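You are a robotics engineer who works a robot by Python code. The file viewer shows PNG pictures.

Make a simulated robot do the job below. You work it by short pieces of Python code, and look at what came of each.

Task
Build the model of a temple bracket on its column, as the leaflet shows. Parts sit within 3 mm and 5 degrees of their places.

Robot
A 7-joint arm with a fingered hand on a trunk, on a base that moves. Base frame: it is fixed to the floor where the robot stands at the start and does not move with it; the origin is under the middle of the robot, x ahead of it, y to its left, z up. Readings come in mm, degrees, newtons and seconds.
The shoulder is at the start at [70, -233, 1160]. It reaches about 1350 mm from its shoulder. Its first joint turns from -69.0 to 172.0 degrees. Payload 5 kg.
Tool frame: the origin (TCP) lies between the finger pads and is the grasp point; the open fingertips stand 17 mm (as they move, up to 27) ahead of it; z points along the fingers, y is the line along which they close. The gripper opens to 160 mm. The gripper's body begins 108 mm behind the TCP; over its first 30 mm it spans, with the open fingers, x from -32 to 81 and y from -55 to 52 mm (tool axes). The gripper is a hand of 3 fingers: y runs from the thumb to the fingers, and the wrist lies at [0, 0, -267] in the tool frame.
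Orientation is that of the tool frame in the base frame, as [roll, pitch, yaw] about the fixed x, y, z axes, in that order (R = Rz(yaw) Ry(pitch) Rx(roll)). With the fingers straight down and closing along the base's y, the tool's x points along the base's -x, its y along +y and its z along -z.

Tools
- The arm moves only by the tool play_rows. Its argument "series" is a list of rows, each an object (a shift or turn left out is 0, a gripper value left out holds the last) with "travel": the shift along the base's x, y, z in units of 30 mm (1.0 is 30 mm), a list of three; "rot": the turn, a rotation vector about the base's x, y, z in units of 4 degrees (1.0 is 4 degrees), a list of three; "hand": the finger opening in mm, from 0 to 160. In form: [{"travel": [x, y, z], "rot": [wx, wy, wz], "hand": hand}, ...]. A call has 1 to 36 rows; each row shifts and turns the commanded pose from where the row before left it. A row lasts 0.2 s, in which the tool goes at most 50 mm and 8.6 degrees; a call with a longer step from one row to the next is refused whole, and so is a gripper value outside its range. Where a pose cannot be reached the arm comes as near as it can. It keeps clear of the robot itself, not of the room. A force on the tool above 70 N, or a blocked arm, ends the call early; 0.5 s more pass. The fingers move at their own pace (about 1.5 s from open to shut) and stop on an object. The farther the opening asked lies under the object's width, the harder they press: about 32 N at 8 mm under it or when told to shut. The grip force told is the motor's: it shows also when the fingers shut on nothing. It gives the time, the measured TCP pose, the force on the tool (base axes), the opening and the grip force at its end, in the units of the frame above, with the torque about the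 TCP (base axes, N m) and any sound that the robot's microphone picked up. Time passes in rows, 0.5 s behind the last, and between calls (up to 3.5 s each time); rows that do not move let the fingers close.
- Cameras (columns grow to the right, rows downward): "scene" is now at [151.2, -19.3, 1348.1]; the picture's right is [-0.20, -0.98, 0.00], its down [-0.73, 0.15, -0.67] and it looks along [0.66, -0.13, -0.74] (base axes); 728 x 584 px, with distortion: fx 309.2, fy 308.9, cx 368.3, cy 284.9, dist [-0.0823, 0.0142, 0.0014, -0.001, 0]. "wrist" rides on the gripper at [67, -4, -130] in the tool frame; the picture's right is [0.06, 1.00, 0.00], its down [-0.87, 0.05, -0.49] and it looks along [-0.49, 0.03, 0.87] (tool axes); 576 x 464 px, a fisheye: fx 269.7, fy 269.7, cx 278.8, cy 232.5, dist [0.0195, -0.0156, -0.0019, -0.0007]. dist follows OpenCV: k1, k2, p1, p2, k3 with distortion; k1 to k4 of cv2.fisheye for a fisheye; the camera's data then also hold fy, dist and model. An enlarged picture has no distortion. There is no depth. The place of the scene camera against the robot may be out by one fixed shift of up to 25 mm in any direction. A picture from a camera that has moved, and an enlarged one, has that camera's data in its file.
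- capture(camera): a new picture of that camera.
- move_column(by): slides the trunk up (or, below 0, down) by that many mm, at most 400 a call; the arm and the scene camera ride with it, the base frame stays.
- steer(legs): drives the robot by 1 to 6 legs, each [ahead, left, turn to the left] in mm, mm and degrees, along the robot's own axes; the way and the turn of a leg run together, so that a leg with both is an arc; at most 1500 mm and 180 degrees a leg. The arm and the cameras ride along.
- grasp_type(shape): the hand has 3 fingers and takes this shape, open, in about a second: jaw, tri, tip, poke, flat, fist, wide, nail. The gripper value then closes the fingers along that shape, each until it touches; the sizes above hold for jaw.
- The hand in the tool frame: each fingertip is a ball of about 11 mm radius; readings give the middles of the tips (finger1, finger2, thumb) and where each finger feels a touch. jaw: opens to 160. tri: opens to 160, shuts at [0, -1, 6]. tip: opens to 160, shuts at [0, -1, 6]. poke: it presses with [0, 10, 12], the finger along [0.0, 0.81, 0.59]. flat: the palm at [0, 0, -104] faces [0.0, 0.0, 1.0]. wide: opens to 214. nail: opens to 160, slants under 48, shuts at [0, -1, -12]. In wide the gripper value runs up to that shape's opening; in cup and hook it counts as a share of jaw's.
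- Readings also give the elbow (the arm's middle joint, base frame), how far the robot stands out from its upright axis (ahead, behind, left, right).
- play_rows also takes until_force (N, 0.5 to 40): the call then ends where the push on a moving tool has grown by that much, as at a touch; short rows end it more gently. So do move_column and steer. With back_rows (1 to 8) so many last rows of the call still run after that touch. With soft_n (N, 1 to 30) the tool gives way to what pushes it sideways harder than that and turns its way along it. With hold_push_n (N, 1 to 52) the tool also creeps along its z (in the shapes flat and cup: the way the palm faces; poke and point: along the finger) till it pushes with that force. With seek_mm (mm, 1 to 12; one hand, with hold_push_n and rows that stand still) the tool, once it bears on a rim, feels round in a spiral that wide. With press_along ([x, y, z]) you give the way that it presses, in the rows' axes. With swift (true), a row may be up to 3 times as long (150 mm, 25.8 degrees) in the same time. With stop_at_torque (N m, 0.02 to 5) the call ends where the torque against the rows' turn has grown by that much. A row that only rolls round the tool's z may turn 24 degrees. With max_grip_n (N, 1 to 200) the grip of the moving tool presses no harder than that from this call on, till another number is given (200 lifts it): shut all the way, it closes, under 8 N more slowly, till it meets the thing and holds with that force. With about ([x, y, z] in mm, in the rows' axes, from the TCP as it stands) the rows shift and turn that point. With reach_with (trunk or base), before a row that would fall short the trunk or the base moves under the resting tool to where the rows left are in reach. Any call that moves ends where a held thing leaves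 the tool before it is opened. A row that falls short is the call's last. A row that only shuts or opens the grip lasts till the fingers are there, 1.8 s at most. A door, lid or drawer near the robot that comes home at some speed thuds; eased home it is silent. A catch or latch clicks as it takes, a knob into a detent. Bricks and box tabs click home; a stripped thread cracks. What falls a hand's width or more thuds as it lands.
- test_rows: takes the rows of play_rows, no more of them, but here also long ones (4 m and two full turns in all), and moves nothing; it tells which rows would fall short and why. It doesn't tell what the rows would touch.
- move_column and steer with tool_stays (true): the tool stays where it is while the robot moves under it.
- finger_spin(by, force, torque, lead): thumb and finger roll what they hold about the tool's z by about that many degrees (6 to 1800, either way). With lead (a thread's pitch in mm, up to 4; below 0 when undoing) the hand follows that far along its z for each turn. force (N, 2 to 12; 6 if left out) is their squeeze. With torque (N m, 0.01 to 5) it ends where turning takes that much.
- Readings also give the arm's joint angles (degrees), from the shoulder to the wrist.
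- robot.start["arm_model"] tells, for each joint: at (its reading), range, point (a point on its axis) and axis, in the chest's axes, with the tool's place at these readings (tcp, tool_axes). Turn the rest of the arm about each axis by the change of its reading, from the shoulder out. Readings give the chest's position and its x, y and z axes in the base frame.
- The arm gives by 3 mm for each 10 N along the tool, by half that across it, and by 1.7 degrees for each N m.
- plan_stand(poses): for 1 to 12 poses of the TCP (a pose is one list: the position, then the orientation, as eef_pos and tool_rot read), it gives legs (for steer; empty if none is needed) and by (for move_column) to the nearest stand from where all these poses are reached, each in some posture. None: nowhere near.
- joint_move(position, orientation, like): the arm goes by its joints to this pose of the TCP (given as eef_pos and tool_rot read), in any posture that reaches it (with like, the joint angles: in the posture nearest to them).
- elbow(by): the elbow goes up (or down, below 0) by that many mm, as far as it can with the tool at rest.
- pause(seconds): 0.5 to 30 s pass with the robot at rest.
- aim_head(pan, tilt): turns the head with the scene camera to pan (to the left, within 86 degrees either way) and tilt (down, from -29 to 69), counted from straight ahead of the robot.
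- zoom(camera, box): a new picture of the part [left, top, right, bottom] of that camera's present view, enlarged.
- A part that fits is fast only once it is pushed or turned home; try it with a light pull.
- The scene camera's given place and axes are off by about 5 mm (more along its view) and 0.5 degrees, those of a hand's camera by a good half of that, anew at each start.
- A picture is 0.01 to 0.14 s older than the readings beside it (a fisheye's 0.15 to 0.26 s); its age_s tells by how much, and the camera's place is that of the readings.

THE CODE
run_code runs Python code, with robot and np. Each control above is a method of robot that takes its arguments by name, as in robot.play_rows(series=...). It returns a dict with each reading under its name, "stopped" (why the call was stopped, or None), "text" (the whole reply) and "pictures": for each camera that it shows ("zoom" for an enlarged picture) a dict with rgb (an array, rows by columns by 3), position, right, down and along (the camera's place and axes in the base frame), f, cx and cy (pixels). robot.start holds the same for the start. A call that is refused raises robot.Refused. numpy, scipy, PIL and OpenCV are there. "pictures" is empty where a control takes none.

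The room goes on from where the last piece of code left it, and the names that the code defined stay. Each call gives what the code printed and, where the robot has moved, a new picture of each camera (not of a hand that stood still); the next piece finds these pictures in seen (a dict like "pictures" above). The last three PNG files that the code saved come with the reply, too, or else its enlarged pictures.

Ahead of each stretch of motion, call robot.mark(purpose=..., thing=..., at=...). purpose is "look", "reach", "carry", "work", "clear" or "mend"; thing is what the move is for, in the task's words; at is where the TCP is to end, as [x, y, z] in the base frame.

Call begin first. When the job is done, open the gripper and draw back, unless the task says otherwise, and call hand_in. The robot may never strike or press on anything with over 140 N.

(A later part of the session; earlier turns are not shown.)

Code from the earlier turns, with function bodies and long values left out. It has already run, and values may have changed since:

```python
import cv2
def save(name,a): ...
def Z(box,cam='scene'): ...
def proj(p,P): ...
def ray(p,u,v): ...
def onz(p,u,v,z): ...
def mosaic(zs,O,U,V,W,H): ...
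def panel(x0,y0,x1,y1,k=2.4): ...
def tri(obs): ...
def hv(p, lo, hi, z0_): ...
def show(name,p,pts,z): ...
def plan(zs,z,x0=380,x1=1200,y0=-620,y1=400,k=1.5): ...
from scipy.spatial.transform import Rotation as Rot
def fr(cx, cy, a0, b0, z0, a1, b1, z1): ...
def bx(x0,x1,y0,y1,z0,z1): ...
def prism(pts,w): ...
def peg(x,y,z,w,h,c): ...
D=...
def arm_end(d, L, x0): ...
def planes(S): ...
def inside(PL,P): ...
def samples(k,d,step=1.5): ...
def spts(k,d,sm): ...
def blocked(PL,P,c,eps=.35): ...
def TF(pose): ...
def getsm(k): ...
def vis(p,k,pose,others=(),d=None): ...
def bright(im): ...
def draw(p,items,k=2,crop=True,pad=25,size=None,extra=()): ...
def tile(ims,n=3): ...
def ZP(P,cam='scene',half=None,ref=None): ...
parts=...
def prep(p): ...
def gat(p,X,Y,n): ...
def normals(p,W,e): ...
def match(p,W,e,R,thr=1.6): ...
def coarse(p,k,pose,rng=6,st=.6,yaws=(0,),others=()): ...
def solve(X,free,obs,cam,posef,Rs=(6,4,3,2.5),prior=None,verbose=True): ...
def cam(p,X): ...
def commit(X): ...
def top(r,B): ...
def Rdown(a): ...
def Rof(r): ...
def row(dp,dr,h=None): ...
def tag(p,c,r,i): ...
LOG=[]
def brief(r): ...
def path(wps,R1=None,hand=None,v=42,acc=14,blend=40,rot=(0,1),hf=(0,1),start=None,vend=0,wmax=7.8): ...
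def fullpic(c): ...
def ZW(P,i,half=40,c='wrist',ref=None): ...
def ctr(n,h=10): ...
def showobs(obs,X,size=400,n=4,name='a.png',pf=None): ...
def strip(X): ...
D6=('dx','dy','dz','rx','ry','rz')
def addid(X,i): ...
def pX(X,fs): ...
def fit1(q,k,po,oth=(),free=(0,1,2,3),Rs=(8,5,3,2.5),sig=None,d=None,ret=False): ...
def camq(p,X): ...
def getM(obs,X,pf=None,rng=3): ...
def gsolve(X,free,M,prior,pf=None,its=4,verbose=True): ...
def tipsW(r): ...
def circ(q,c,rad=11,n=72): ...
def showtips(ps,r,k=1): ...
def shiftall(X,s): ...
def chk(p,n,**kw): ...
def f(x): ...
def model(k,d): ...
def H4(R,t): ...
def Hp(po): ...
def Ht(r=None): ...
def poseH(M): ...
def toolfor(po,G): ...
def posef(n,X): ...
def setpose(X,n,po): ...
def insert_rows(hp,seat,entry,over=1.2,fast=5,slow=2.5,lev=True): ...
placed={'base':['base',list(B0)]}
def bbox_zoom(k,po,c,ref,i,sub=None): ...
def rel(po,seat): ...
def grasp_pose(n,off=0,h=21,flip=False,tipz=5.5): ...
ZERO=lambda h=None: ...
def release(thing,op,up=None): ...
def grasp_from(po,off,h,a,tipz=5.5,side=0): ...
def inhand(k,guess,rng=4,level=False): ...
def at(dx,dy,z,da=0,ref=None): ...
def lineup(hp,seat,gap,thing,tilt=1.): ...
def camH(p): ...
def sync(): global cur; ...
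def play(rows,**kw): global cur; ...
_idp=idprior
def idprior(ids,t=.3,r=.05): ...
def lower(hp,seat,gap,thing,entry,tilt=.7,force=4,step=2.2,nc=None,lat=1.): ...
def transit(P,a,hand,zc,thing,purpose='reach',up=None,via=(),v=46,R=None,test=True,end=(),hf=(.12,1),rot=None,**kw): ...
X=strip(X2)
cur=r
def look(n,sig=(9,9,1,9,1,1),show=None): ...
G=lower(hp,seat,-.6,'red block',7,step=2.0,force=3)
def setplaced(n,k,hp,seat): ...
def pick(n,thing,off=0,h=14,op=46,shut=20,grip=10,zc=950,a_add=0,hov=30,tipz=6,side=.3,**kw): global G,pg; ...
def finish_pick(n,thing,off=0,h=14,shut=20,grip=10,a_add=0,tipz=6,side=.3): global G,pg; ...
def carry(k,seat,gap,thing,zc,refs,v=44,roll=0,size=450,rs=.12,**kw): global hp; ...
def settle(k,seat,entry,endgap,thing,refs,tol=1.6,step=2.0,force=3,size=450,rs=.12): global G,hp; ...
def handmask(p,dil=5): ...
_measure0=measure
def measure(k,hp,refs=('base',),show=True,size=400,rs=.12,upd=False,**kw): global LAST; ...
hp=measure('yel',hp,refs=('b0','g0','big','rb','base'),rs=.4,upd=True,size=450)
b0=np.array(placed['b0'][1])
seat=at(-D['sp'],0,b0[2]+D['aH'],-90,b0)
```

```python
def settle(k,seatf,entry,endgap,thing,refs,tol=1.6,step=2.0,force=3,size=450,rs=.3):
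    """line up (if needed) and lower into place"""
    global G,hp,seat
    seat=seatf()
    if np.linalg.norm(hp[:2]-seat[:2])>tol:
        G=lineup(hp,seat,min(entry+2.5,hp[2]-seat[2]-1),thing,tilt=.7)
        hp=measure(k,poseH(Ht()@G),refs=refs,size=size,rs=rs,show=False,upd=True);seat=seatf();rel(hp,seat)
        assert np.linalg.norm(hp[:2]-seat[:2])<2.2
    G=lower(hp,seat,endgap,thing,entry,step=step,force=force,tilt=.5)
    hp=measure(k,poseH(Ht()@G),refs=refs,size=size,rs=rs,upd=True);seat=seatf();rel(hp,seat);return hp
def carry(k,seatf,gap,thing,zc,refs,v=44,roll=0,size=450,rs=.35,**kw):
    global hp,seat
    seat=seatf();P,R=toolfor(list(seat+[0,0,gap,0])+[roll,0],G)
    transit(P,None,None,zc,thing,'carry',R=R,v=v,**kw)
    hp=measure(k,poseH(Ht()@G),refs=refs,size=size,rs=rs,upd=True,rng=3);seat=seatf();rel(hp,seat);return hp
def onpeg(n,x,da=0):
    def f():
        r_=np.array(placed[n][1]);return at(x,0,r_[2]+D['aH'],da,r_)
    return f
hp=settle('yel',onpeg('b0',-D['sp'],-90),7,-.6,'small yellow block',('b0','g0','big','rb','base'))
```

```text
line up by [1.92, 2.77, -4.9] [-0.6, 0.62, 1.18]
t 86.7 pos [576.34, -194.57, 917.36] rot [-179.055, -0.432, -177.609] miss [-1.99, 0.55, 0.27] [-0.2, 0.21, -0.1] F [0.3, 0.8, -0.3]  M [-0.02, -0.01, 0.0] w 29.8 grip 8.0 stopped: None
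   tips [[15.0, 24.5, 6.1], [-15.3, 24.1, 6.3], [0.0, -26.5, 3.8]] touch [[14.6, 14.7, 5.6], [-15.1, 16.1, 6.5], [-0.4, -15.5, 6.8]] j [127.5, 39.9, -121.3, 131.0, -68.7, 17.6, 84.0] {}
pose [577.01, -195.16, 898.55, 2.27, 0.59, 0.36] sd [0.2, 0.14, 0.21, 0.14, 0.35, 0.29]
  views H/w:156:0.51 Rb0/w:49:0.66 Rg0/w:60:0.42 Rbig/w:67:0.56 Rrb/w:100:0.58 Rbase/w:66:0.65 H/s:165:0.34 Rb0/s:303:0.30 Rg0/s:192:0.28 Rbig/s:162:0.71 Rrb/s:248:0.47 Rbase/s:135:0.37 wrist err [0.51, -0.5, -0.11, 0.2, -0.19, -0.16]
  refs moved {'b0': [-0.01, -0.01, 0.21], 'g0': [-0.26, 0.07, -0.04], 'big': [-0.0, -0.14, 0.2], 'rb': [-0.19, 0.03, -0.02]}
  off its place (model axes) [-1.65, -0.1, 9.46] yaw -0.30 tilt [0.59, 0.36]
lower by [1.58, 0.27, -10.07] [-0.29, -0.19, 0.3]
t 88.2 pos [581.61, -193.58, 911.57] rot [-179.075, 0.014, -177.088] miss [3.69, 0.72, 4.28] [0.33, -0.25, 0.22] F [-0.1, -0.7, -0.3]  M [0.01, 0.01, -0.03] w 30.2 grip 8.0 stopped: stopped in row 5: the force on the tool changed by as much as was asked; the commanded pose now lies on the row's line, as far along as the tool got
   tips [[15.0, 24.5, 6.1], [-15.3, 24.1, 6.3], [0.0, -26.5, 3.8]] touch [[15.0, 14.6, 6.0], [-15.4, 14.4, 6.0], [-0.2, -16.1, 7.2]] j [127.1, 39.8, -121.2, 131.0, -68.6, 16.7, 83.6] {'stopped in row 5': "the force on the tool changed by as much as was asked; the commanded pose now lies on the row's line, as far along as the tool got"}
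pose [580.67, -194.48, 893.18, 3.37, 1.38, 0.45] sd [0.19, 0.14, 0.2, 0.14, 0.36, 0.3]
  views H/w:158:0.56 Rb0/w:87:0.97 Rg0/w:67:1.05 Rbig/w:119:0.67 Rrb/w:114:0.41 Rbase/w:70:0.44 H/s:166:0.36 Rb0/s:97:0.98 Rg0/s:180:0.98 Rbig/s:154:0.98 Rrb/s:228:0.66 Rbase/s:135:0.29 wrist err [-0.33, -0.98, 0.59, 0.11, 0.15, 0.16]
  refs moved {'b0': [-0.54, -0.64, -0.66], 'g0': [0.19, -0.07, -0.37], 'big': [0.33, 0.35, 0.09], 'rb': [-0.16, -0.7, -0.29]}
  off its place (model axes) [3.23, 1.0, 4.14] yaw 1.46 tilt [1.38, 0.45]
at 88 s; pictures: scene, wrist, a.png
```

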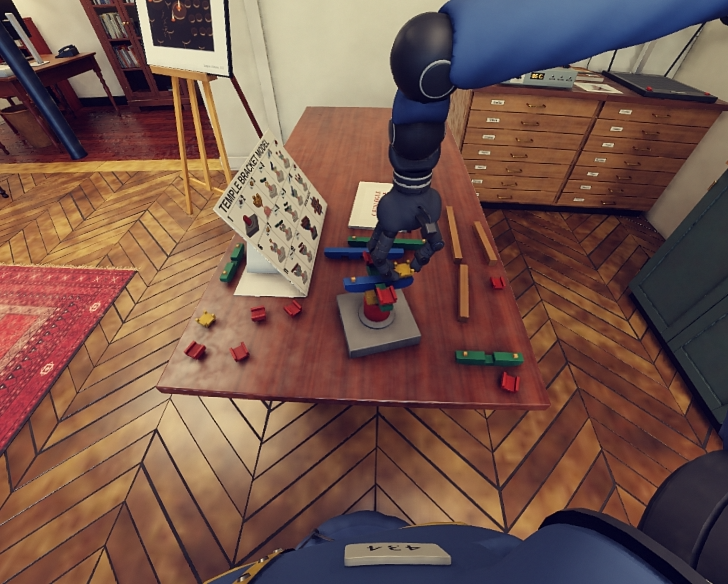

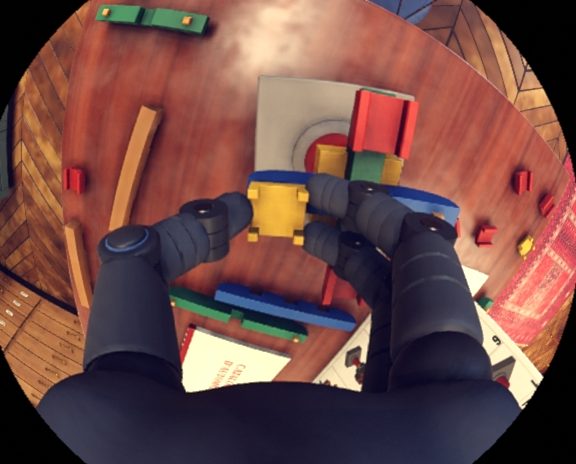

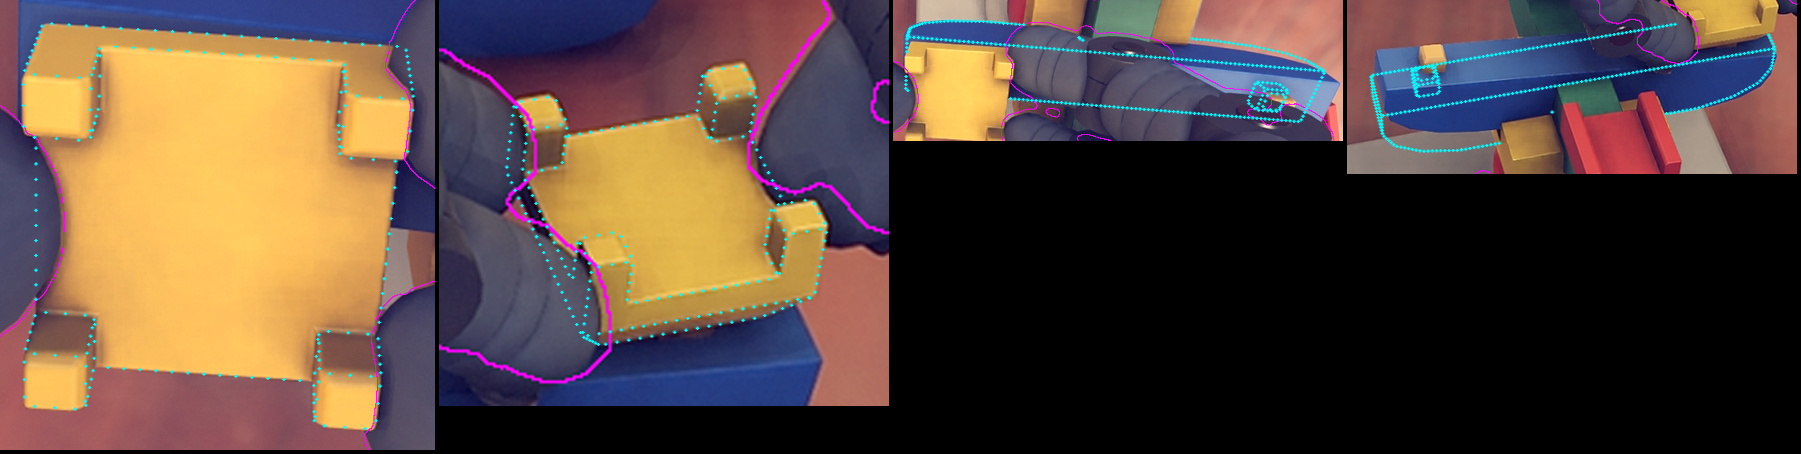

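```python
fs=fullpic('scene');sA=ZW(np.array([576,-141,880.]),None,60,'scene',ref=fs)
save('a.png',cv2.resize(bright(sA['rgb']),None,fx=2,fy=2,interpolation=cv2.INTER_CUBIC))
q=camq(sA,X);items=[]
for n,u0 in [('b0',(0,-5)),('g0',(3,0)),('big',(2,0)),('rb',(3,0))]:
    k,po=placed[n];best=None
    for s_ in (0,.5,1,1.5):
        p_=np.array(list(po)+[u0[0]*s_,u0[1]*s_]);p_[2]+=s_*1.5
        p_,I=fit1(q,k,p_,oth=[(k2,p2) for n2,(k2,p2) in placed.items() if n2!=n]+[('yel',hp)],free=range(6),Rs=(12,8,5,3),sig=[1,2,3,2,6,6],ret=True)
        sc=(np.abs(I['r'])<.8).sum()
        if best is None or sc>best[0]: best=(sc,p_,I['n'])
    print(n,np.round(best[1]-np.r_[po,0,0],2).tolist(),best[0],best[2]);items.append((k,best[1]))
save('b.png',draw(q,items,size=900))
```

```text
b0 [0.34, 0.94, 4.12, 0.14, -0.31, -6.78] 248 314
g0 [-0.11, 0.37, 0.05, -0.19, 2.35, 0.31] 150 177
big [-0.21, 0.4, 0.48, -0.6, 0.2, -0.55] 120 156
rb [0.2, 0.67, 0.49, -0.13, 2.78, -0.59] 197 247
at 88 s; pictures: a.png, b.png
```

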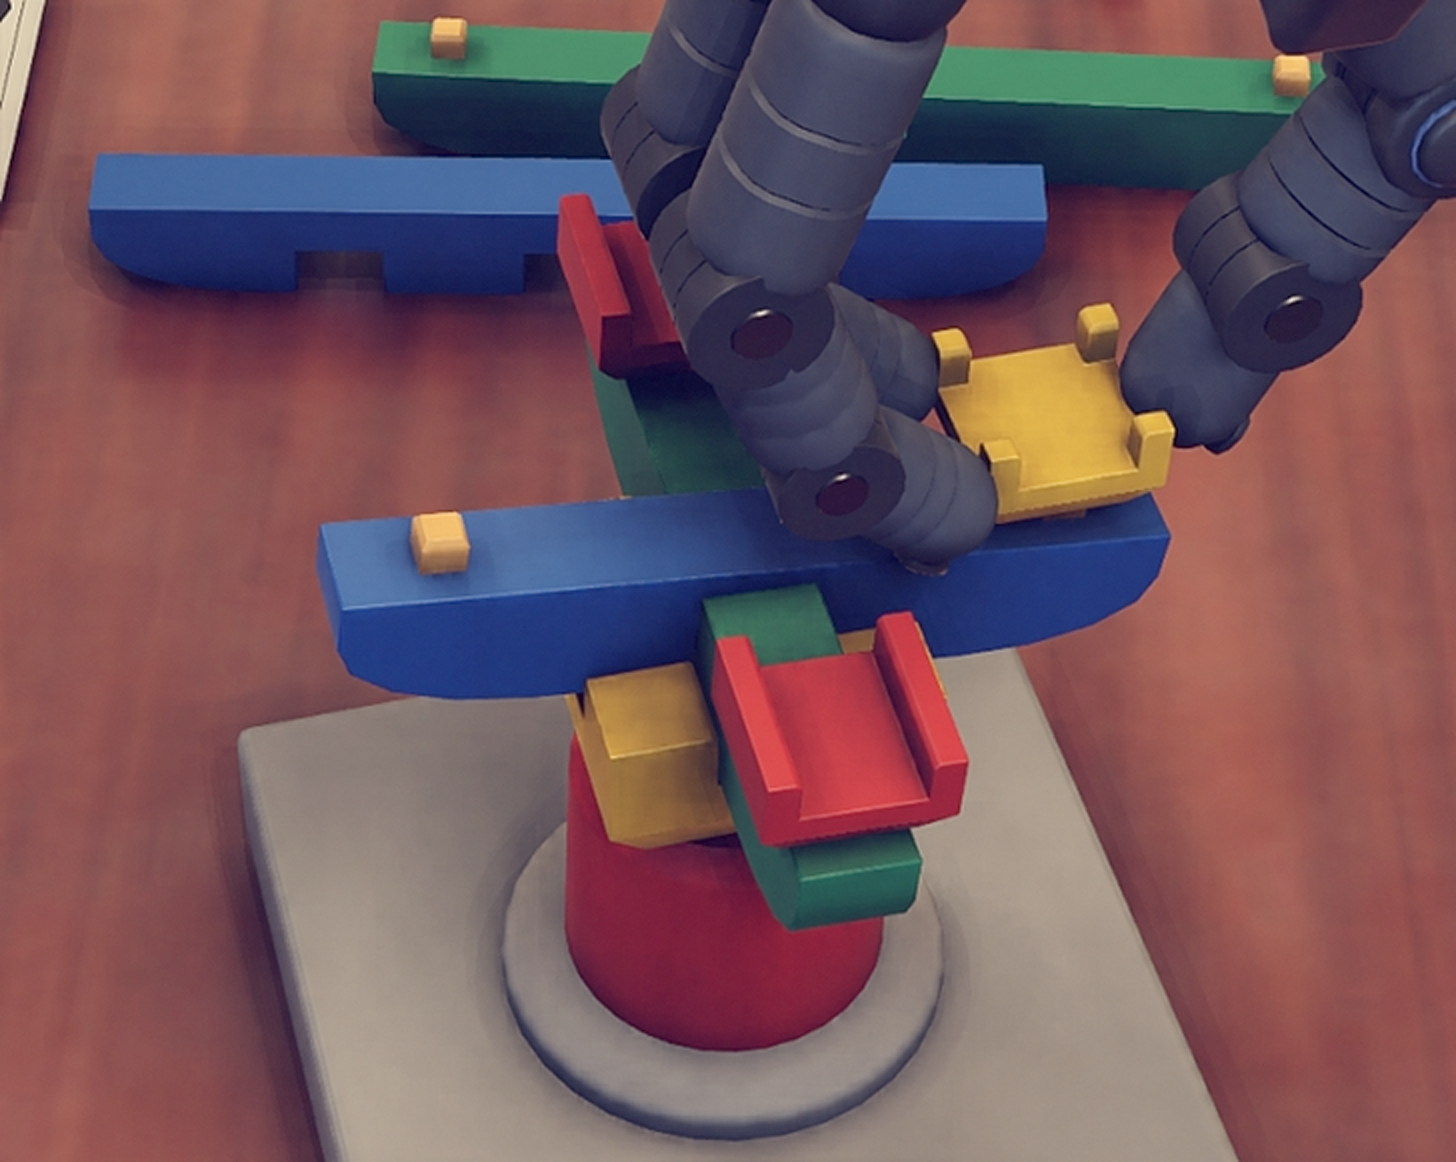

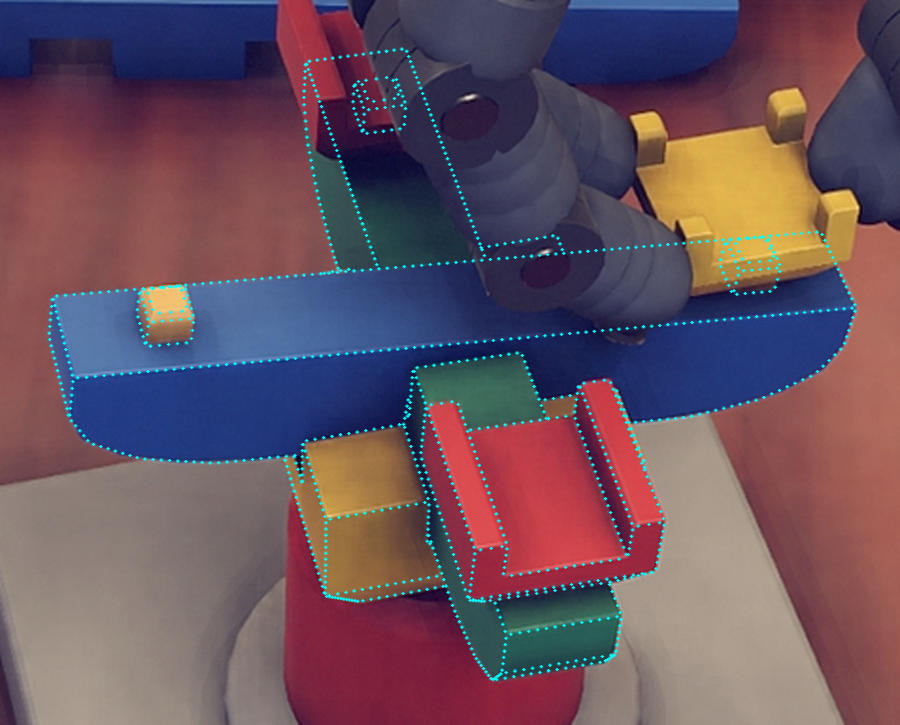

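```python
AM=robot.start['arm_model'];AP=np.array(AM['point']);AA=np.array(AM['axis']);AA/=np.linalg.norm(AA,axis=1)[:,None];Q0=np.array(AM['at'])
u_,_,vt_=np.linalg.svd(np.array(AM['tool_axes']).T);HT0=H4(u_@vt_,AM['tcp'])
def fk(qd,r=None):
    M=np.eye(4)
    if r is not None:
        u_,_,vt_=np.linalg.svd(np.array(r['chest axes']).T);M=H4(u_@vt_,r['chest position'])
    pts=[];axs=[]
    for p,a,d in zip(AP,AA,np.radians(np.array(qd)-Q0)):
        pts.append(M[:3,:3]@p+M[:3,3]);axs.append(M[:3,:3]@a)
        R=Rot.from_rotvec(a*d).as_matrix();M=M@H4(R,p-R@p)
    M=M@HT0;pts=np.array(pts);axs=np.array(axs)
    J=np.vstack([np.cross(axs,M[:3,3]-pts).T*np.pi/180,axs.T])
    return M,J,pts
np.set_printoptions(precision=2)
for r_ in LOG[2:]:
    M,J,_=fk(r_['joint angles'],r_);raw=r_.get('raw',(r_['eef_pos'],r_['tool_rot']))
    print('%.0f'%r_['time'],np.array(r_['eef_pos']),'fk-cam',M[:3,3]-r_['eef_pos'],'raw-cam',np.array(raw[0])-r_['eef_pos'],np.degrees((Rot.from_matrix(M[:3,:3])*Rof(r_).inv()).as_rotvec()),r_['chest position'],r_['joint angles'])
print(J)
```

```text
9 [ 573.6 -141.7  892.1] fk-cam [-2.19 -0.68  2.71] raw-cam [0. 0. 0.] [-0.   -0.29  0.07] [5.2, -4.5, 1159.4] [125.6, 34.7, -121.6, 131.4, -63.4, 14.7, 89.1]
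12 [ 574.1 -142.1  865.3] fk-cam [-2.54 -1.1   1.88] raw-cam [0. 0. 0.] [ 0.09 -0.21 -0.07] [5.2, -4.5, 1159.4] [122.9, 34.6, -122.3, 131.3, -62.9, 11.7, 89.5]
13 [ 574.1 -141.9  865.5] fk-cam [-2.74 -0.85  1.65] raw-cam [0. 0. 0.] [ 0.04 -0.21  0.02] [5.1, -4.5, 1159.4] [122.9, 34.5, -122.3, 131.3, -62.9, 11.7, 89.5]
17 [1058.8 -113.   820.9] fk-cam [-2.87 -0.07  5.13] raw-cam [0. 0. 0.] [ 0.06 -0.27  0.1 ] [7.8, -2.4, 1157.6] [103.0, 1.0, -137.8, 39.5, -66.7, 44.2, 56.1]
20 [1059.  -117.7  767.2] fk-cam [-2.52 -0.21  4.45] raw-cam [0. 0. 0.] [ 0.05 -0.24 -0.01] [7.6, -2.7, 1159.7] [98.2, 1.8, -133.0, 37.0, -68.0, 38.1, 53.7]
24 [ 603.1 -139.4  911.8] fk-cam [-1.77  0.23  2.  ] raw-cam [0. 0. 0.] [ 0.02 -0.16 -0.  ] [5.6, -4.4, 1158.5] [123.7, 34.7, -117.5, 126.9, -68.2, 17.4, 84.7]
25 [ 606.7 -140.   903.9] fk-cam [-3.69 -1.39  2.65] raw-cam [0. 0. 0.] [ 0.06 -0.18  0.02] [5.6, -4.3, 1158.5] [123.0, 35.3, -117.7, 126.9, -67.8, 16.5, 84.7]
27 [ 604.86 -140.21  895.25] fk-cam [-3.21 -0.6   1.06] raw-cam [-0.66  0.61 -1.05] [ 0.06 -0.3  -0.05] [5.5, -4.4, 1158.7] [122.2, 35.2, -118.2, 126.8, -67.2, 16.0, 84.7]
29 [ 604.97 -140.63  895.32] fk-cam [-3.33 -0.8   0.98] raw-cam [-0.67  0.53 -1.02] [-0.07 -0.34  0.03] [5.5, -4.4, 1158.7] [122.2, 35.2, -118.2, 126.8, -67.3, 16.0, 84.6]
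34 [ 990.02 -426.93  808.12] fk-cam [-2.91  0.75  3.62] raw-cam [ 1.08  1.73 -1.32] [ 0.06 -0.3  -0.04] [6.1, -4.0, 1157.6] [106.3, 29.1, -130.4, 57.6, -69.0, 28.4, 42.4]
36 [ 991.02 -428.77  767.83] fk-cam [-4.46  0.24  2.57] raw-cam [-0.52 -1.13 -0.03] [ 0.07 -0.09  0.03] [6.2, -4.0, 1157.5] [103.1, 28.8, -129.9, 55.8, -67.8, 27.9, 42.8]
41 [ 575.04 -102.24  917.44] fk-cam [-3.88 -0.16  3.61] raw-cam [-2.14 -0.86 -0.14] [ 0.11 -0.32 -0.16] [4.4, -3.6, 1157.9] [128.4, 29.5, -120.9, 129.5, -61.7, 19.5, 3.5]
42 [ 576.43 -104.31  906.18] fk-cam [-3.94  0.49  1.46] raw-cam [-0.63 -0.19 -0.48] [ 0.13 -0.26  0.07] [5.4, -3.0, 1159.9] [127.4, 28.4, -122.1, 128.8, -61.5, 19.3, 3.1]
44 [ 576.68 -102.93  895.03] fk-cam [-4.05  1.    2.74] raw-cam [-1.28 -0.17 -0.53] [ 0.09 -0.3  -0.04] [5.5, -3.0, 1159.8] [126.4, 28.2, -122.2, 128.8, -61.3, 18.2, 3.8]
45 [ 576.59 -102.86  895.22] fk-cam [-4.06  0.93  2.65] raw-cam [-1.29 -0.24 -0.52] [ 0.1  -0.29 -0.04] [5.4, -3.0, 1159.9] [126.4, 28.2, -122.2, 128.8, -61.3, 18.2, 3.8]
48 [ 505.32 -420.97  809.85] fk-cam [-3.68  0.35  2.85] raw-cam [-0.42  0.17 -0.55] [-0.04 -0.32  0.09] [3.1, -5.2, 1160.1] [129.8, 69.2, -136.1, 135.2, -75.2, 3.2, -5.3]
51 [ 506.85 -420.54  786.62] fk-cam [-3.41  2.15  2.68] raw-cam [-1.05  0.44 -0.12] [ 0.1  -0.34  0.11] [3.2, -5.3, 1160.3] [124.0, 69.8, -132.7, 134.5, -74.9, 0.5, -5.8]
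54 [ 508.34 -420.73  759.27] fk-cam [-4.76  1.22  3.21] raw-cam [-0.34 -0.67  0.03] [ 0.09 -0.3   0.09] [3.2, -5.2, 1160.3] [120.8, 69.6, -133.2, 133.6, -72.9, -2.3, -6.6]
57 [ 628.62 -139.05  922.99] fk-cam [-2.6  -1.08  1.99] raw-cam [-1.02  0.45 -0.99] [ 0.02 -0.3  -0.04] [5.3, -4.7, 1159.7] [123.6, 35.1, -117.3, 123.5, -68.4, 18.9, 82.8]
59 [ 629.9  -139.81  908.71] fk-cam [-3.28 -1.08  2.59] raw-cam [-0.8   0.51 -0.41] [-0.05 -0.29  0.16] [5.2, -4.8, 1159.7] [122.3, 35.8, -117.5, 123.7, -67.5, 17.4, 81.9]
60 [ 630.1  -139.34  908.41] fk-cam [-3.41 -1.58  2.83] raw-cam [-0.8   0.44 -0.41] [-0.03 -0.28  0.14] [5.3, -4.8, 1159.7] [122.3, 35.8, -117.5, 123.7, -67.5, 17.4, 81.9]
64 [ 969.97 -541.39  790.03] fk-cam [-2.91  0.34  4.84] raw-cam [-0.37  0.39 -0.03] [-0.03 -0.3  -0.  ] [6.6, -5.5, 1159.3] [104.4, 34.7, -130.3, 53.1, -70.6, 27.9, -54.9]
67 [ 971.7  -542.95  760.36] fk-cam [-3.98  0.15  4.22] raw-cam [-1.4   1.35 -1.56] [-0.02 -0.27 -0.02] [6.5, -5.4, 1159.3] [102.3, 35.0, -129.8, 53.0, -68.5, 26.7, -54.6]
72 [ 520.26 -142.05  921.37] fk-cam [-5.03 -0.31  2.02] raw-cam [-1.76  1.65 -1.07] [-0.11 -0.35  0.06] [3.4, -4.9, 1158.7] [125.8, 38.0, -114.7, 137.9, -67.1, 17.3, 94.4]
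73 [ 521.65 -143.49  918.37] fk-cam [-4.33 -1.29  1.8 ] raw-cam [ 0.45  0.59 -0.77] [-0.21 -0.25 -0.06] [3.3, -5.0, 1158.7] [125.6, 37.4, -115.1, 137.4, -67.6, 17.4, 94.2]
75 [ 522.88 -142.6   908.69] fk-cam [-5.31 -1.41  1.35] raw-cam [-1.38 -0.6  -1.09] [ 0.03 -0.23  0.05] [3.2, -4.8, 1158.8] [124.5, 37.7, -115.4, 137.5, -67.1, 16.0, 93.4]
76 [ 522.71 -143.14  907.97] fk-cam [-4.94 -0.89  1.12] raw-cam [ 0.09 -0.16 -0.07] [ 0.01 -0.17  0.07] [3.4, -4.9, 1158.7] [124.4, 37.7, -115.4, 137.5, -67.1, 15.9, 93.4]
80 [904.78 -82.91 795.11] fk-cam [-1.91 -0.49  3.24] raw-cam [-0.88 -0.79 -1.01] [-0.16 -0.16  0.07] [7.4, -2.1, 1159.7] [105.8, 16.8, -120.1, 77.7, -68.4, 19.8, 124.2]
82 [909.07 -82.37 757.6 ] fk-cam [-3.36 -0.83  4.66] raw-cam [-1.17 -1.83  0.8 ] [-0.19 -0.21  0.  ] [7.2, -2.1, 1160.0] [103.5, 16.3, -121.0, 76.6, -66.5, 18.4, 124.1]
86 [ 576.41 -197.89  921.99] fk-cam [-3.66  0.63  1.91] raw-cam [ 0.09 -0.91  0.61] [ 0.1  -0.17  0.09] [4.0, -4.5, 1159.3] [128.2, 41.0, -121.1, 131.7, -68.4, 17.4, 84.9]
87 [ 576.34 -194.57  917.36] fk-cam [-1.97 -0.84  0.45] raw-cam [ 1.76 -1.23 -1.36] [ 0.03 -0.21 -0.02] [4.2, -4.6, 1159.3] [127.5, 39.9, -121.3, 131.0, -68.7, 17.6, 84.0]
88 [ 581.61 -193.58  911.57] fk-cam [-4.48 -0.12  3.28] raw-cam [-2.31 -0.42  0.63] [ 0.02 -0.33  0.04] [4.2, -4.4, 1159.2] [127.1, 39.8, -121.2, 131.0, -68.6, 16.7, 83.6]
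[[ 4.26  0.6   2.38 -9.3   0.37 -4.65 -0.  ]
 [-0.04 -4.49  6.69 -0.11  6.09  0.28  0.  ]
 [ 8.85  0.43  6.15 -2.59 -0.1  -0.04 -0.  ]
 [ 0.    0.6   0.61 -0.25  0.95  0.06  0.01]
 [-1.    0.   -0.64  0.39 -0.05  1.   -0.02]
 [-0.   -0.8   0.46  0.88  0.29 -0.02 -1.  ]]
at 88 s; pictures: none, as the robot has not moved
```

```python
_play1=play;ROWS=[]
def play(rows,**kw):
    r=_play1(rows,**kw);ROWS.append((len(LOG)-1,rows));return r
placed['b0'][1]=[576.25,-141.1,placed['b0'][1][2],92.3];placed['g0'][1][3]=2.6
robot.mark(purpose='mend',thing='small yellow block',at=(np.array(cur['eef_pos'])+[-2,-.5,5.5]).tolist())
r=play([row([0,0,1.5],[0,0,0]),row([0,0,1.8],[0,0,0]),row([-1,-.3,1.4],[0,0,-.005]),row([-1,-.3,.8],[0,0,-.005])])
hp=measure('yel',hp+[-2,-.5,5.5,-.5,0,0],refs=('b0','g0','big','rb','base'),rs=.5,upd=True,size=450)
seat=onpeg('b0',-D['sp'],-90)();rel(hp,seat)
def tilts(names,extra=()):
    fs=fullpic('scene');out={}
    for n in names:
        k,po=placed[n];q=camq(bbox_zoom(k,po,'scene',fs,None),X)
        p_,I=fit1(q,k,list(po)+[0,0],oth=[(k2,p2) for n2,(k2,p2) in placed.items() if n2!=n]+list(extra),free=range(6),Rs=(8,5,3),sig=[.7,1,1,1,4,4],ret=True)
        print('  ',n,np.round(p_-np.r_[po[:4],0,0],2).tolist(),(np.abs(I['r'])<.8).sum(),I['n']);out[n]=p_
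    return out
_=tilts(['b0','g0','rb'],[('yel',hp)])
```

```text
t 89.3 pos [578.07, -193.75, 919.15] rot [-179.255, 0.074, -177.592] miss [-1.54, 0.43, 2.08] [0.18, -0.05, 0.07] F [1.0, 0.4, 0.1]  M [-0.03, -0.03, 0.02] w 30.2 grip 7.9 stopped: None
   tips [[15.0, 24.5, 6.1], [-15.3, 24.1, 6.3], [0.0, -26.5, 3.8]] touch [[15.0, 15.4, 6.4], [-14.7, 15.0, 5.8], [0.1, -16.5, 7.2]] j [127.5, 40.1, -120.8, 131.3, -68.9, 17.3, 84.2] {}
pose [578.48, -195.0, 899.25, 2.4, 1.23, -0.39] sd [0.21, 0.15, 0.22, 0.14, 0.36, 0.3]
  views H/w:156:0.65 Rb0/w:143:0.51 Rbig/w:114:0.34 Rrb/w:52:0.40 Rbase/w:76:0.86 H/s:165:0.61 Rb0/s:313:0.30 Rg0/s:191:0.30 Rbig/s:167:0.48 Rrb/s:248:0.43 Rbase/s:135:0.32 wrist err [-0.27, -0.65, -0.33, 0.08, -0.17, -0.25]
  refs moved {'b0': [-0.13, 0.3, -0.02], 'g0': [-0.15, 0.43, -0.32], 'big': [-0.15, 0.1, -0.39], 'rb': [0.17, 1.44, -0.26]}
  off its place (model axes) [0.2, -0.27, 10.15] yaw 0.12 tilt [1.23, -0.39]
   b0 [-0.07, -0.04, 0.21, -0.19, 0.01, 0.36] 261 312
   g0 [-0.15, -0.04, -0.26, -0.09, -0.05, 0.37] 157 181
   rb [0.1, 0.21, -0.01, 0.08, 0.23, -0.58] 202 249
at 89 s; pictures: scene, wrist, a.png
```

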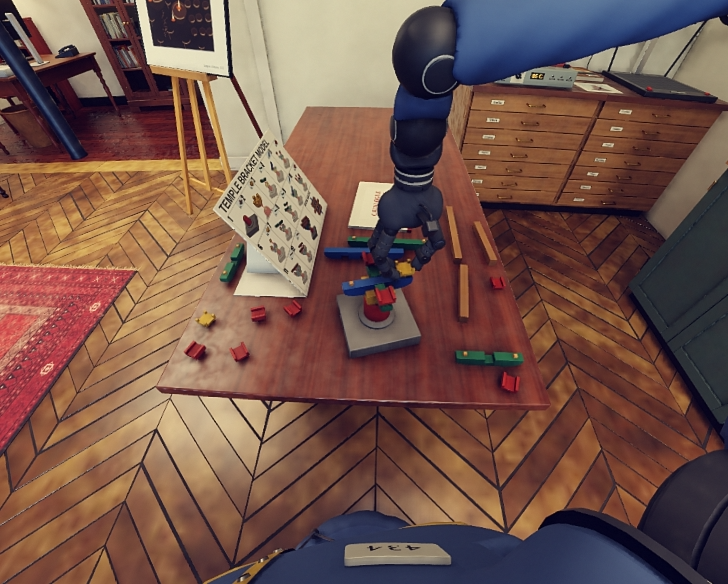

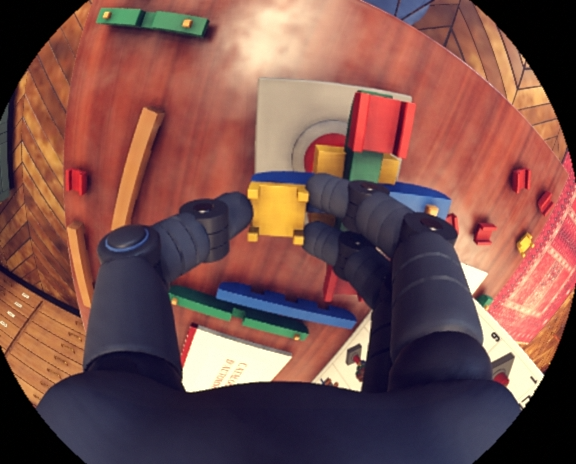

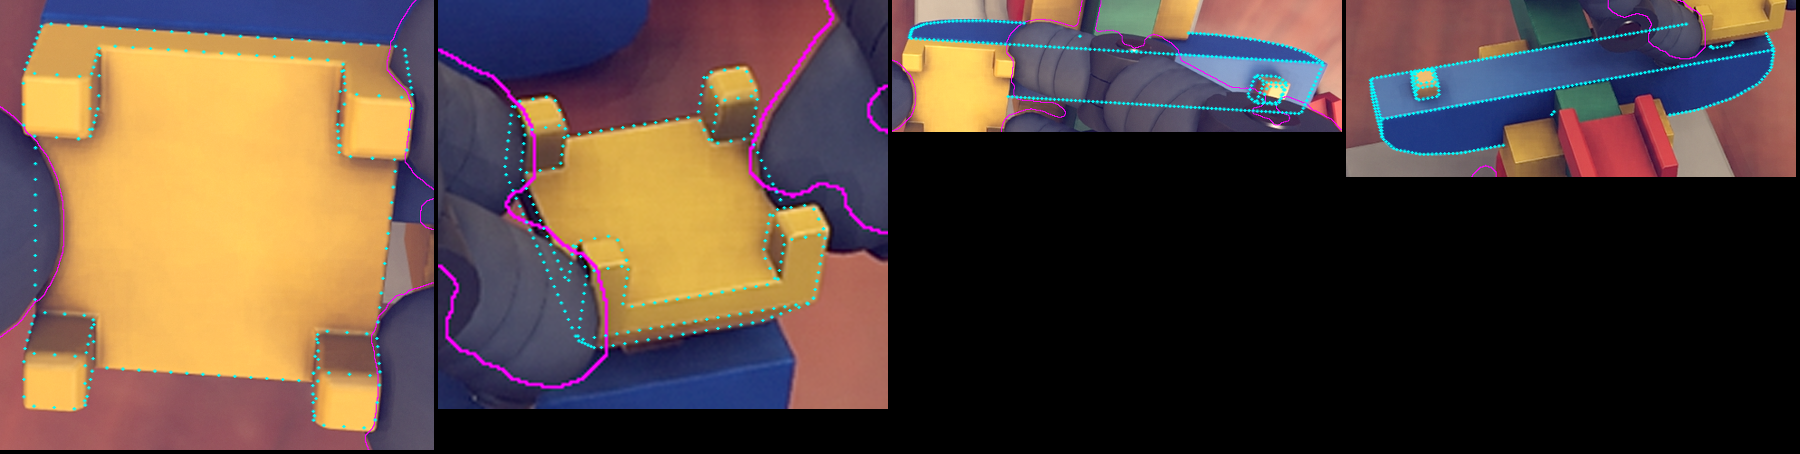

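```python
def nudge(d,thing,rv=(0,0,0),step=1.8,purpose='carry',force=3):
    d=np.array(d,float);n=max(1,int(np.ceil(np.linalg.norm(d)/step)))
    robot.mark(purpose=purpose,thing=thing,at=(np.array(cur['eef_pos'])+d).tolist())
    return play([row(d/n,np.radians(rv)/n)]*n,until_force=force)
nudge([-.2,.2,-5.2],'small yellow block')
hp=measure('yel',hp+[0,0,-5.2,0,0,0],refs=('b0','g0','big','rb','base'),rs=.3,size=450);rel(hp,seat)
_=tilts(['b0'],[('yel',hp)])
```

```text
t 90.2 pos [577.41, -193.72, 913.35] rot [-179.072, -0.008, -177.719] miss [-0.46, -0.17, -0.6] [-0.19, 0.07, -0.13] F [0.0, -0.7, -0.4]  M [-0.02, -0.01, 0.01] w 29.5 grip 7.7 stopped: None
   tips [[15.0, 24.5, 6.1], [-15.3, 24.1, 6.3], [0.0, -26.5, 3.8]] touch [[14.9, 15.1, 6.1], [-14.8, 15.2, 6.3], [-0.4, -17.8, 7.5]] j [127.0, 40.0, -120.9, 131.3, -68.8, 16.8, 84.4] {}
pose [578.06, -194.44, 894.19, 2.69, 1.97, -0.28] sd [0.19, 0.14, 0.2, 0.14, 0.36, 0.3]
  views H/w:156:0.76 Rb0/w:139:0.47 Rg0/w:67:0.37 Rbig/w:113:0.58 Rrb/w:139:0.60 Rbase/w:74:0.45 H/s:166:0.47 Rb0/s:304:0.33 Rg0/s:180:0.38 Rbig/s:158:0.53 Rrb/s:248:0.50 Rbase/s:135:0.37 wrist err [0.6, -0.95, 0.82, 0.2, 0.09, -0.02]
  refs moved {'b0': [-0.22, 0.05, -0.05], 'g0': [0.06, 0.07, -0.12], 'big': [0.17, -0.04, 0.13], 'rb': [-0.29, 0.17, -0.02]}
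  off its place (model axes) [-0.19, 0.31, 5.09] yaw 0.41 tilt [1.97, -0.28]
   b0 [-0.06, -0.03, 0.19, -0.19, -0.0, 0.33] 257 302
at 90 s; pictures: scene, wrist, a.png
```

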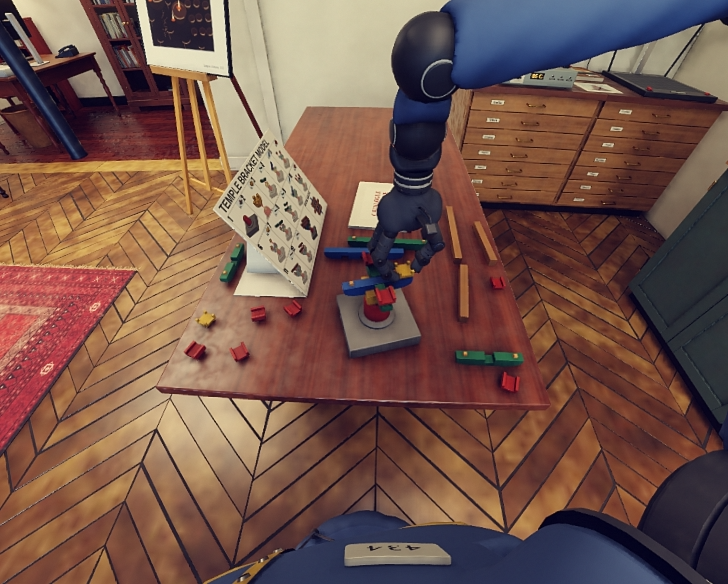

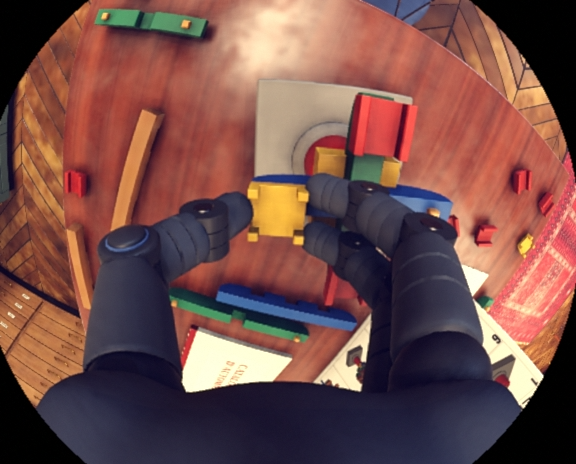

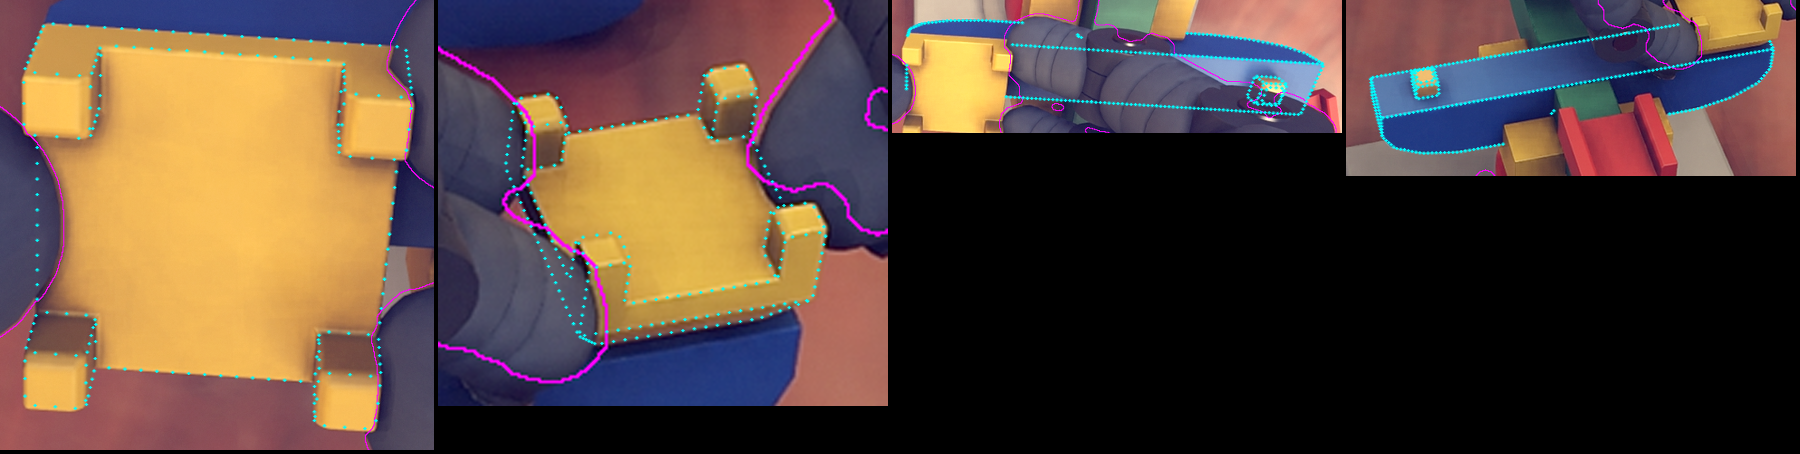

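```python
nudge([0,-.1,-4.7],'small yellow block')
hp=measure('yel',hp+[0,0,-4.7,0,0,0],refs=('b0','g0','big','rb','base'),rs=.3,size=450,upd=True);rel(hp,seat)
_=tilts(['b0'],[('yel',hp)])
```

```text
t 91.3 pos [577.71, -194.25, 910.27] rot [-179.208, 0.004, -177.582] miss [0.3, -0.43, 1.62] [0.14, -0.01, 0.14] F [-0.4, 0.6, 0.4]  M [0.01, -0.05, 0.03] w 29.2 grip 8.1 stopped: None
   tips [[15.0, 24.5, 6.1], [-15.3, 24.1, 6.3], [0.0, -26.5, 3.8]] touch [[14.3, 17.3, 8.2], [-15.4, 16.0, 6.0], [0.0, -15.9, 6.7]] j [126.6, 40.1, -121.0, 131.4, -68.7, 16.2, 84.4] {}
pose [578.22, -195.04, 889.44, 2.68, 0.19, -0.7] sd [0.18, 0.14, 0.2, 0.14, 0.36, 0.29]
  views H/w:159:0.67 Rb0/w:130:0.37 Rg0/w:71:0.34 Rbig/w:103:0.69 Rrb/w:141:0.46 Rbase/w:71:0.42 H/s:169:0.28 Rb0/s:275:0.31 Rg0/s:182:0.39 Rbig/s:154:0.55 Rrb/s:247:0.50 Rbase/s:135:0.27 wrist err [0.71, -0.2, -1.39, -0.04, 0.1, -0.12]
  refs moved {'b0': [-0.21, -0.11, 0.1], 'g0': [0.01, -0.02, 0.06], 'big': [0.21, -0.13, 0.31], 'rb': [-0.32, -0.14, 0.11]}
  off its place (model axes) [-0.06, -0.29, 0.35] yaw 0.40 tilt [0.19, -0.7]
   b0 [0.07, -0.14, 0.25, -0.08, -0.33, 0.11] 234 274
at 91 s; pictures: scene, wrist, a.png
```

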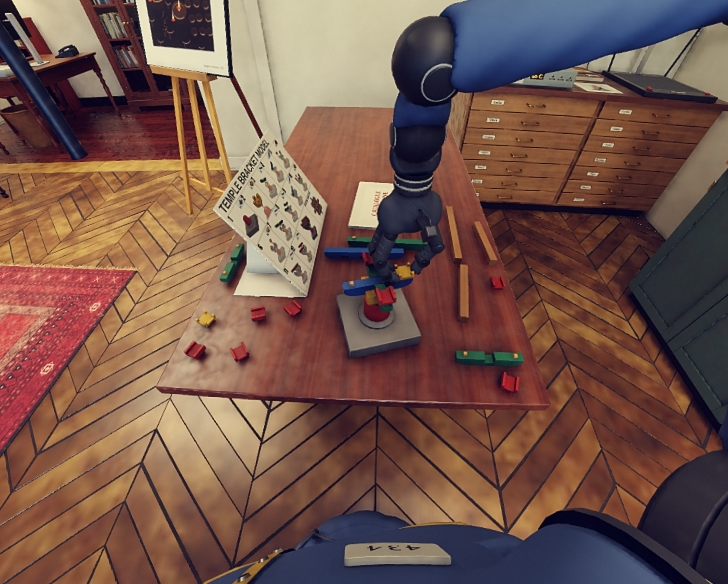

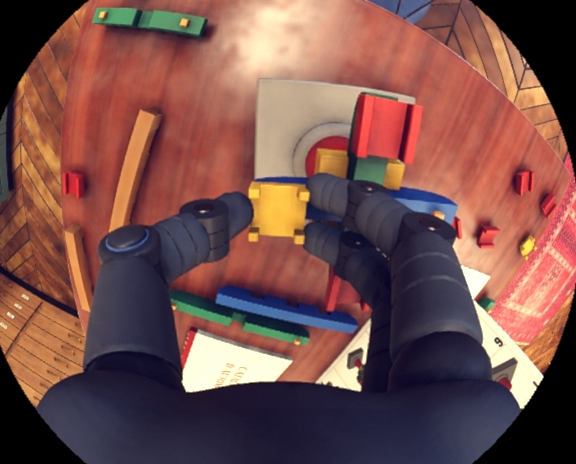

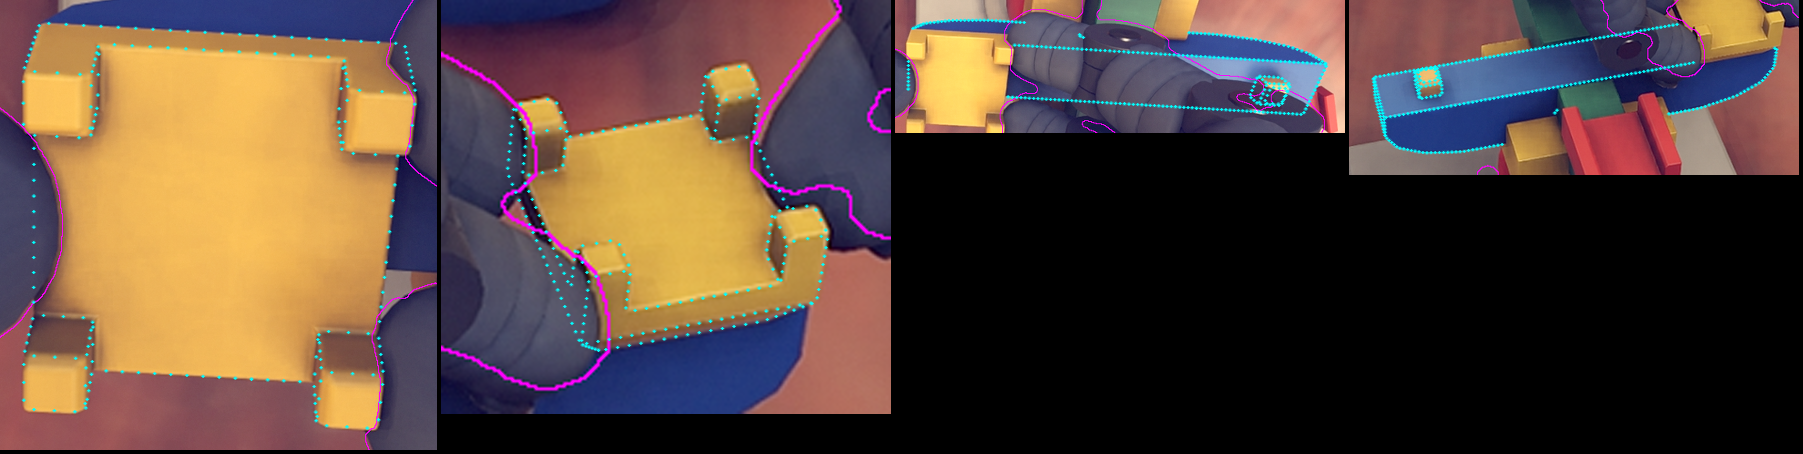

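```python
setplaced('ya','yel',hp,seat)
release('small yellow block',42)
k,po=parts['y1'];a=po[3]
P=grasp_from(po,0,13.5,a,tipz=6,side=.3)
r=transit(P+[0,0,35],a,44,940,'small yellow block',up=965,via=[[585,140,960]])
pg=look('y1',show='c.png');print(r['elbow'])
_=tilts(['b0','g0','ya','ra','rb'])
```

```text
t 92.5 pos [577.79, -194.1, 910.26] rot [-179.224, -0.003, -177.563] miss [0.08, 0.15, -0.01] [0.02, 0.01, 0.02] F [0.1, -0.5, 1.3] [-0.17, -0.18, 1.25] M [0.03, -0.03, 0.02] w 43.7 grip 0.0 stopped: None
   tips [[15.3, 33.9, 6.1], [-14.8, 31.8, 5.0], [-0.3, -33.3, 5.8]] touch [[9.1, 32.6, 17.9], [-8.7, 30.4, 18.4], None] j [126.6, 40.1, -121.0, 131.4, -68.7, 16.3, 84.3] {}
18 rows; every row is in reach
t 96.6 pos [656.24, 260.69, 792.71] rot [-179.619, 0.024, 144.188] miss [-0.89, 2.6, -2.26] [-0.32, 0.2, -0.32] F [-0.1, 0.2, 0.5]  M [0.01, -0.03, -0.01] w 43.6 grip 0.1 stopped: None
   tips [[15.3, 32.6, 5.9], [-14.8, 31.8, 5.0], [-0.2, -34.3, 4.5]] touch None j [108.9, -6.9, -113.7, 92.9, -63.5, 17.4, 135.6] {}
y1 seen at [-0.54, 1.67, -1.67, -0.22] 185 0.43
[598.0, -131.7, 1324.6]
   b0 [0.07, 0.11, 0.24, -0.15, -0.09, 0.17] 258 296
   g0 [-0.08, -0.06, -0.03, 0.03, -0.15, 0.04] 185 212
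   ya [-0.03, -0.01, 0.01, 0.11, -0.1, -0.24] 208 235
   ra [0.06, 0.98, -0.15, 0.24, 0.15, -0.33] 219 243
   rb [0.21, 0.25, 0.17, 0.12, 0.29, -0.44] 215 249
at 97 s; pictures: scene, wrist, c.png
```

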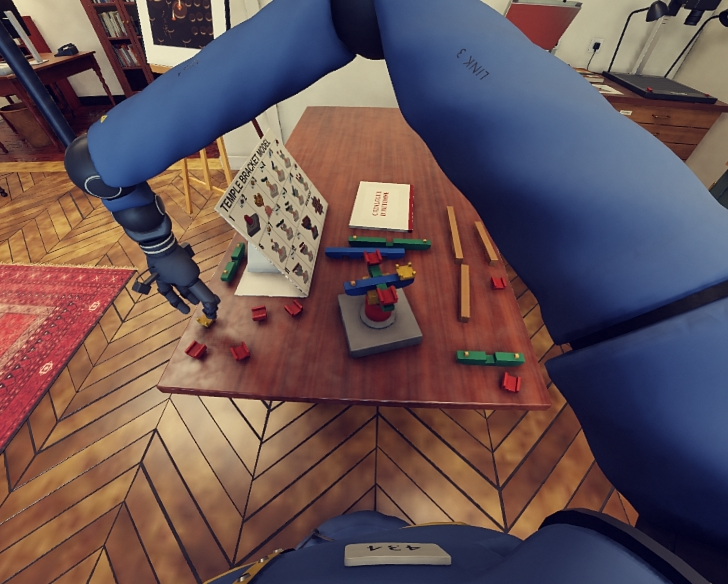

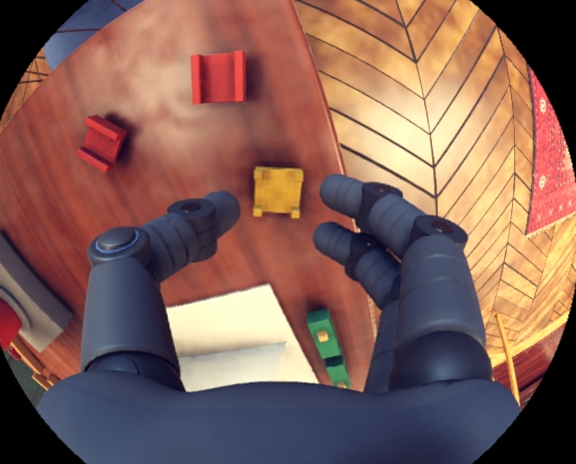

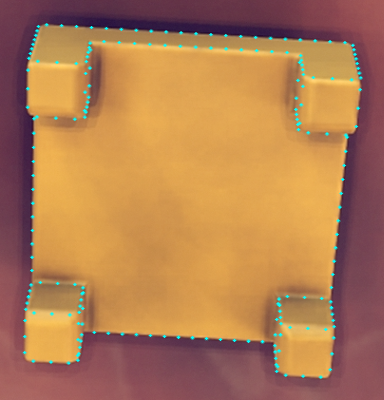

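```python
for n,p_ in _.items(): placed[n][1]=[p_[0],p_[1],placed[n][1][2],p_[3]]
po=finish_pick('y1','small yellow block',h=13.8,grip=8)
sf=onpeg('b0',D['sp'],-90)
hp=carry('yel',sf,15,'small yellow block',965,('b0','g0','big','rb','ya','base'),up=900,via=[[585,140,950]])
```

```text
y1 seen at [-0.54, 1.67, -1.67, -0.21] 187 0.45
t 98.8 pos [658.89, 257.79, 759.83] rot [-179.749, 0.037, 144.275] miss [2.3, -1.98, 1.24] [-0.23, 0.12, -0.03] F [-0.6, 0.5, 0.6]  M [0.0, 0.01, -0.03] w 28.0 grip 7.5 stopped: None
   tips [[14.6, 24.4, 6.1], [-15.1, 24.5, 6.6], [0.0, -25.6, 4.8]] touch [[14.9, 15.9, 6.6], [-14.8, 16.1, 7.3], [-1.1, -15.7, 6.6]] j [106.7, -7.4, -115.5, 92.3, -62.1, 15.4, 135.4] {}
in hand: pose [658.67, 258.51, 740.51, -36.01, 1.04, -0.0] in tool [ 0.61  0.54 19.31] n 160 med 0.51 sd [0.17, 0.12, 0.29, 0.14, 0.44, 0.35]
16 rows; every row is in reach
t 102.2 pos [573.47, -88.76, 921.33] rot [-178.944, -0.107, -177.318] miss [-1.02, -1.81, -2.15] [0.23, 0.15, 0.18] F [0.3, 1.1, 0.7]  M [0.01, 0.0, 0.0] w 27.8 grip 7.8 stopped: None
   tips [[13.5, 23.9, 5.5], [-15.1, 24.5, 6.6], [0.0, -25.6, 4.8]] touch [[14.2, 16.0, 6.8], [-15.2, 16.9, 7.5], [-0.1, -15.9, 7.4]] j [125.6, 28.6, -116.7, 129.2, -65.5, 18.8, 94.4] {}
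pose [573.75, -88.84, 901.84, 2.81, 0.29, -0.29] sd [0.21, 0.14, 0.22, 0.13, 0.35, 0.29]
  views H/w:163:0.62 Rb0/w:41:0.86 Rg0/w:72:0.56 Rbig/w:86:0.59 Rrb/w:108:0.63 Rya/w:82:0.90 Rbase/w:78:0.97 H/s:172:0.25 Rb0/s:216:0.36 Rg0/s:171:0.31 Rbig/s:148:1.03 Rrb/s:249:0.55 Rya/s:240:0.32 Rbase/s:135:0.37 wrist err [0.94, 0.44, 0.91, -0.26, 0.18, 0.36]
  refs moved {'b0': [0.12, 0.05, 0.0], 'g0': [0.16, -0.04, 0.03], 'big': [-0.46, -0.01, 0.55], 'rb': [-0.14, -0.05, 0.21], 'ya': [-0.12, -0.15, 0.21]}
  off its place (model axes) [-0.36, -2.0, 12.71] yaw 0.58 tilt [0.29, -0.29]
at 102 s; pictures: scene, wrist, c.png, a.png
```

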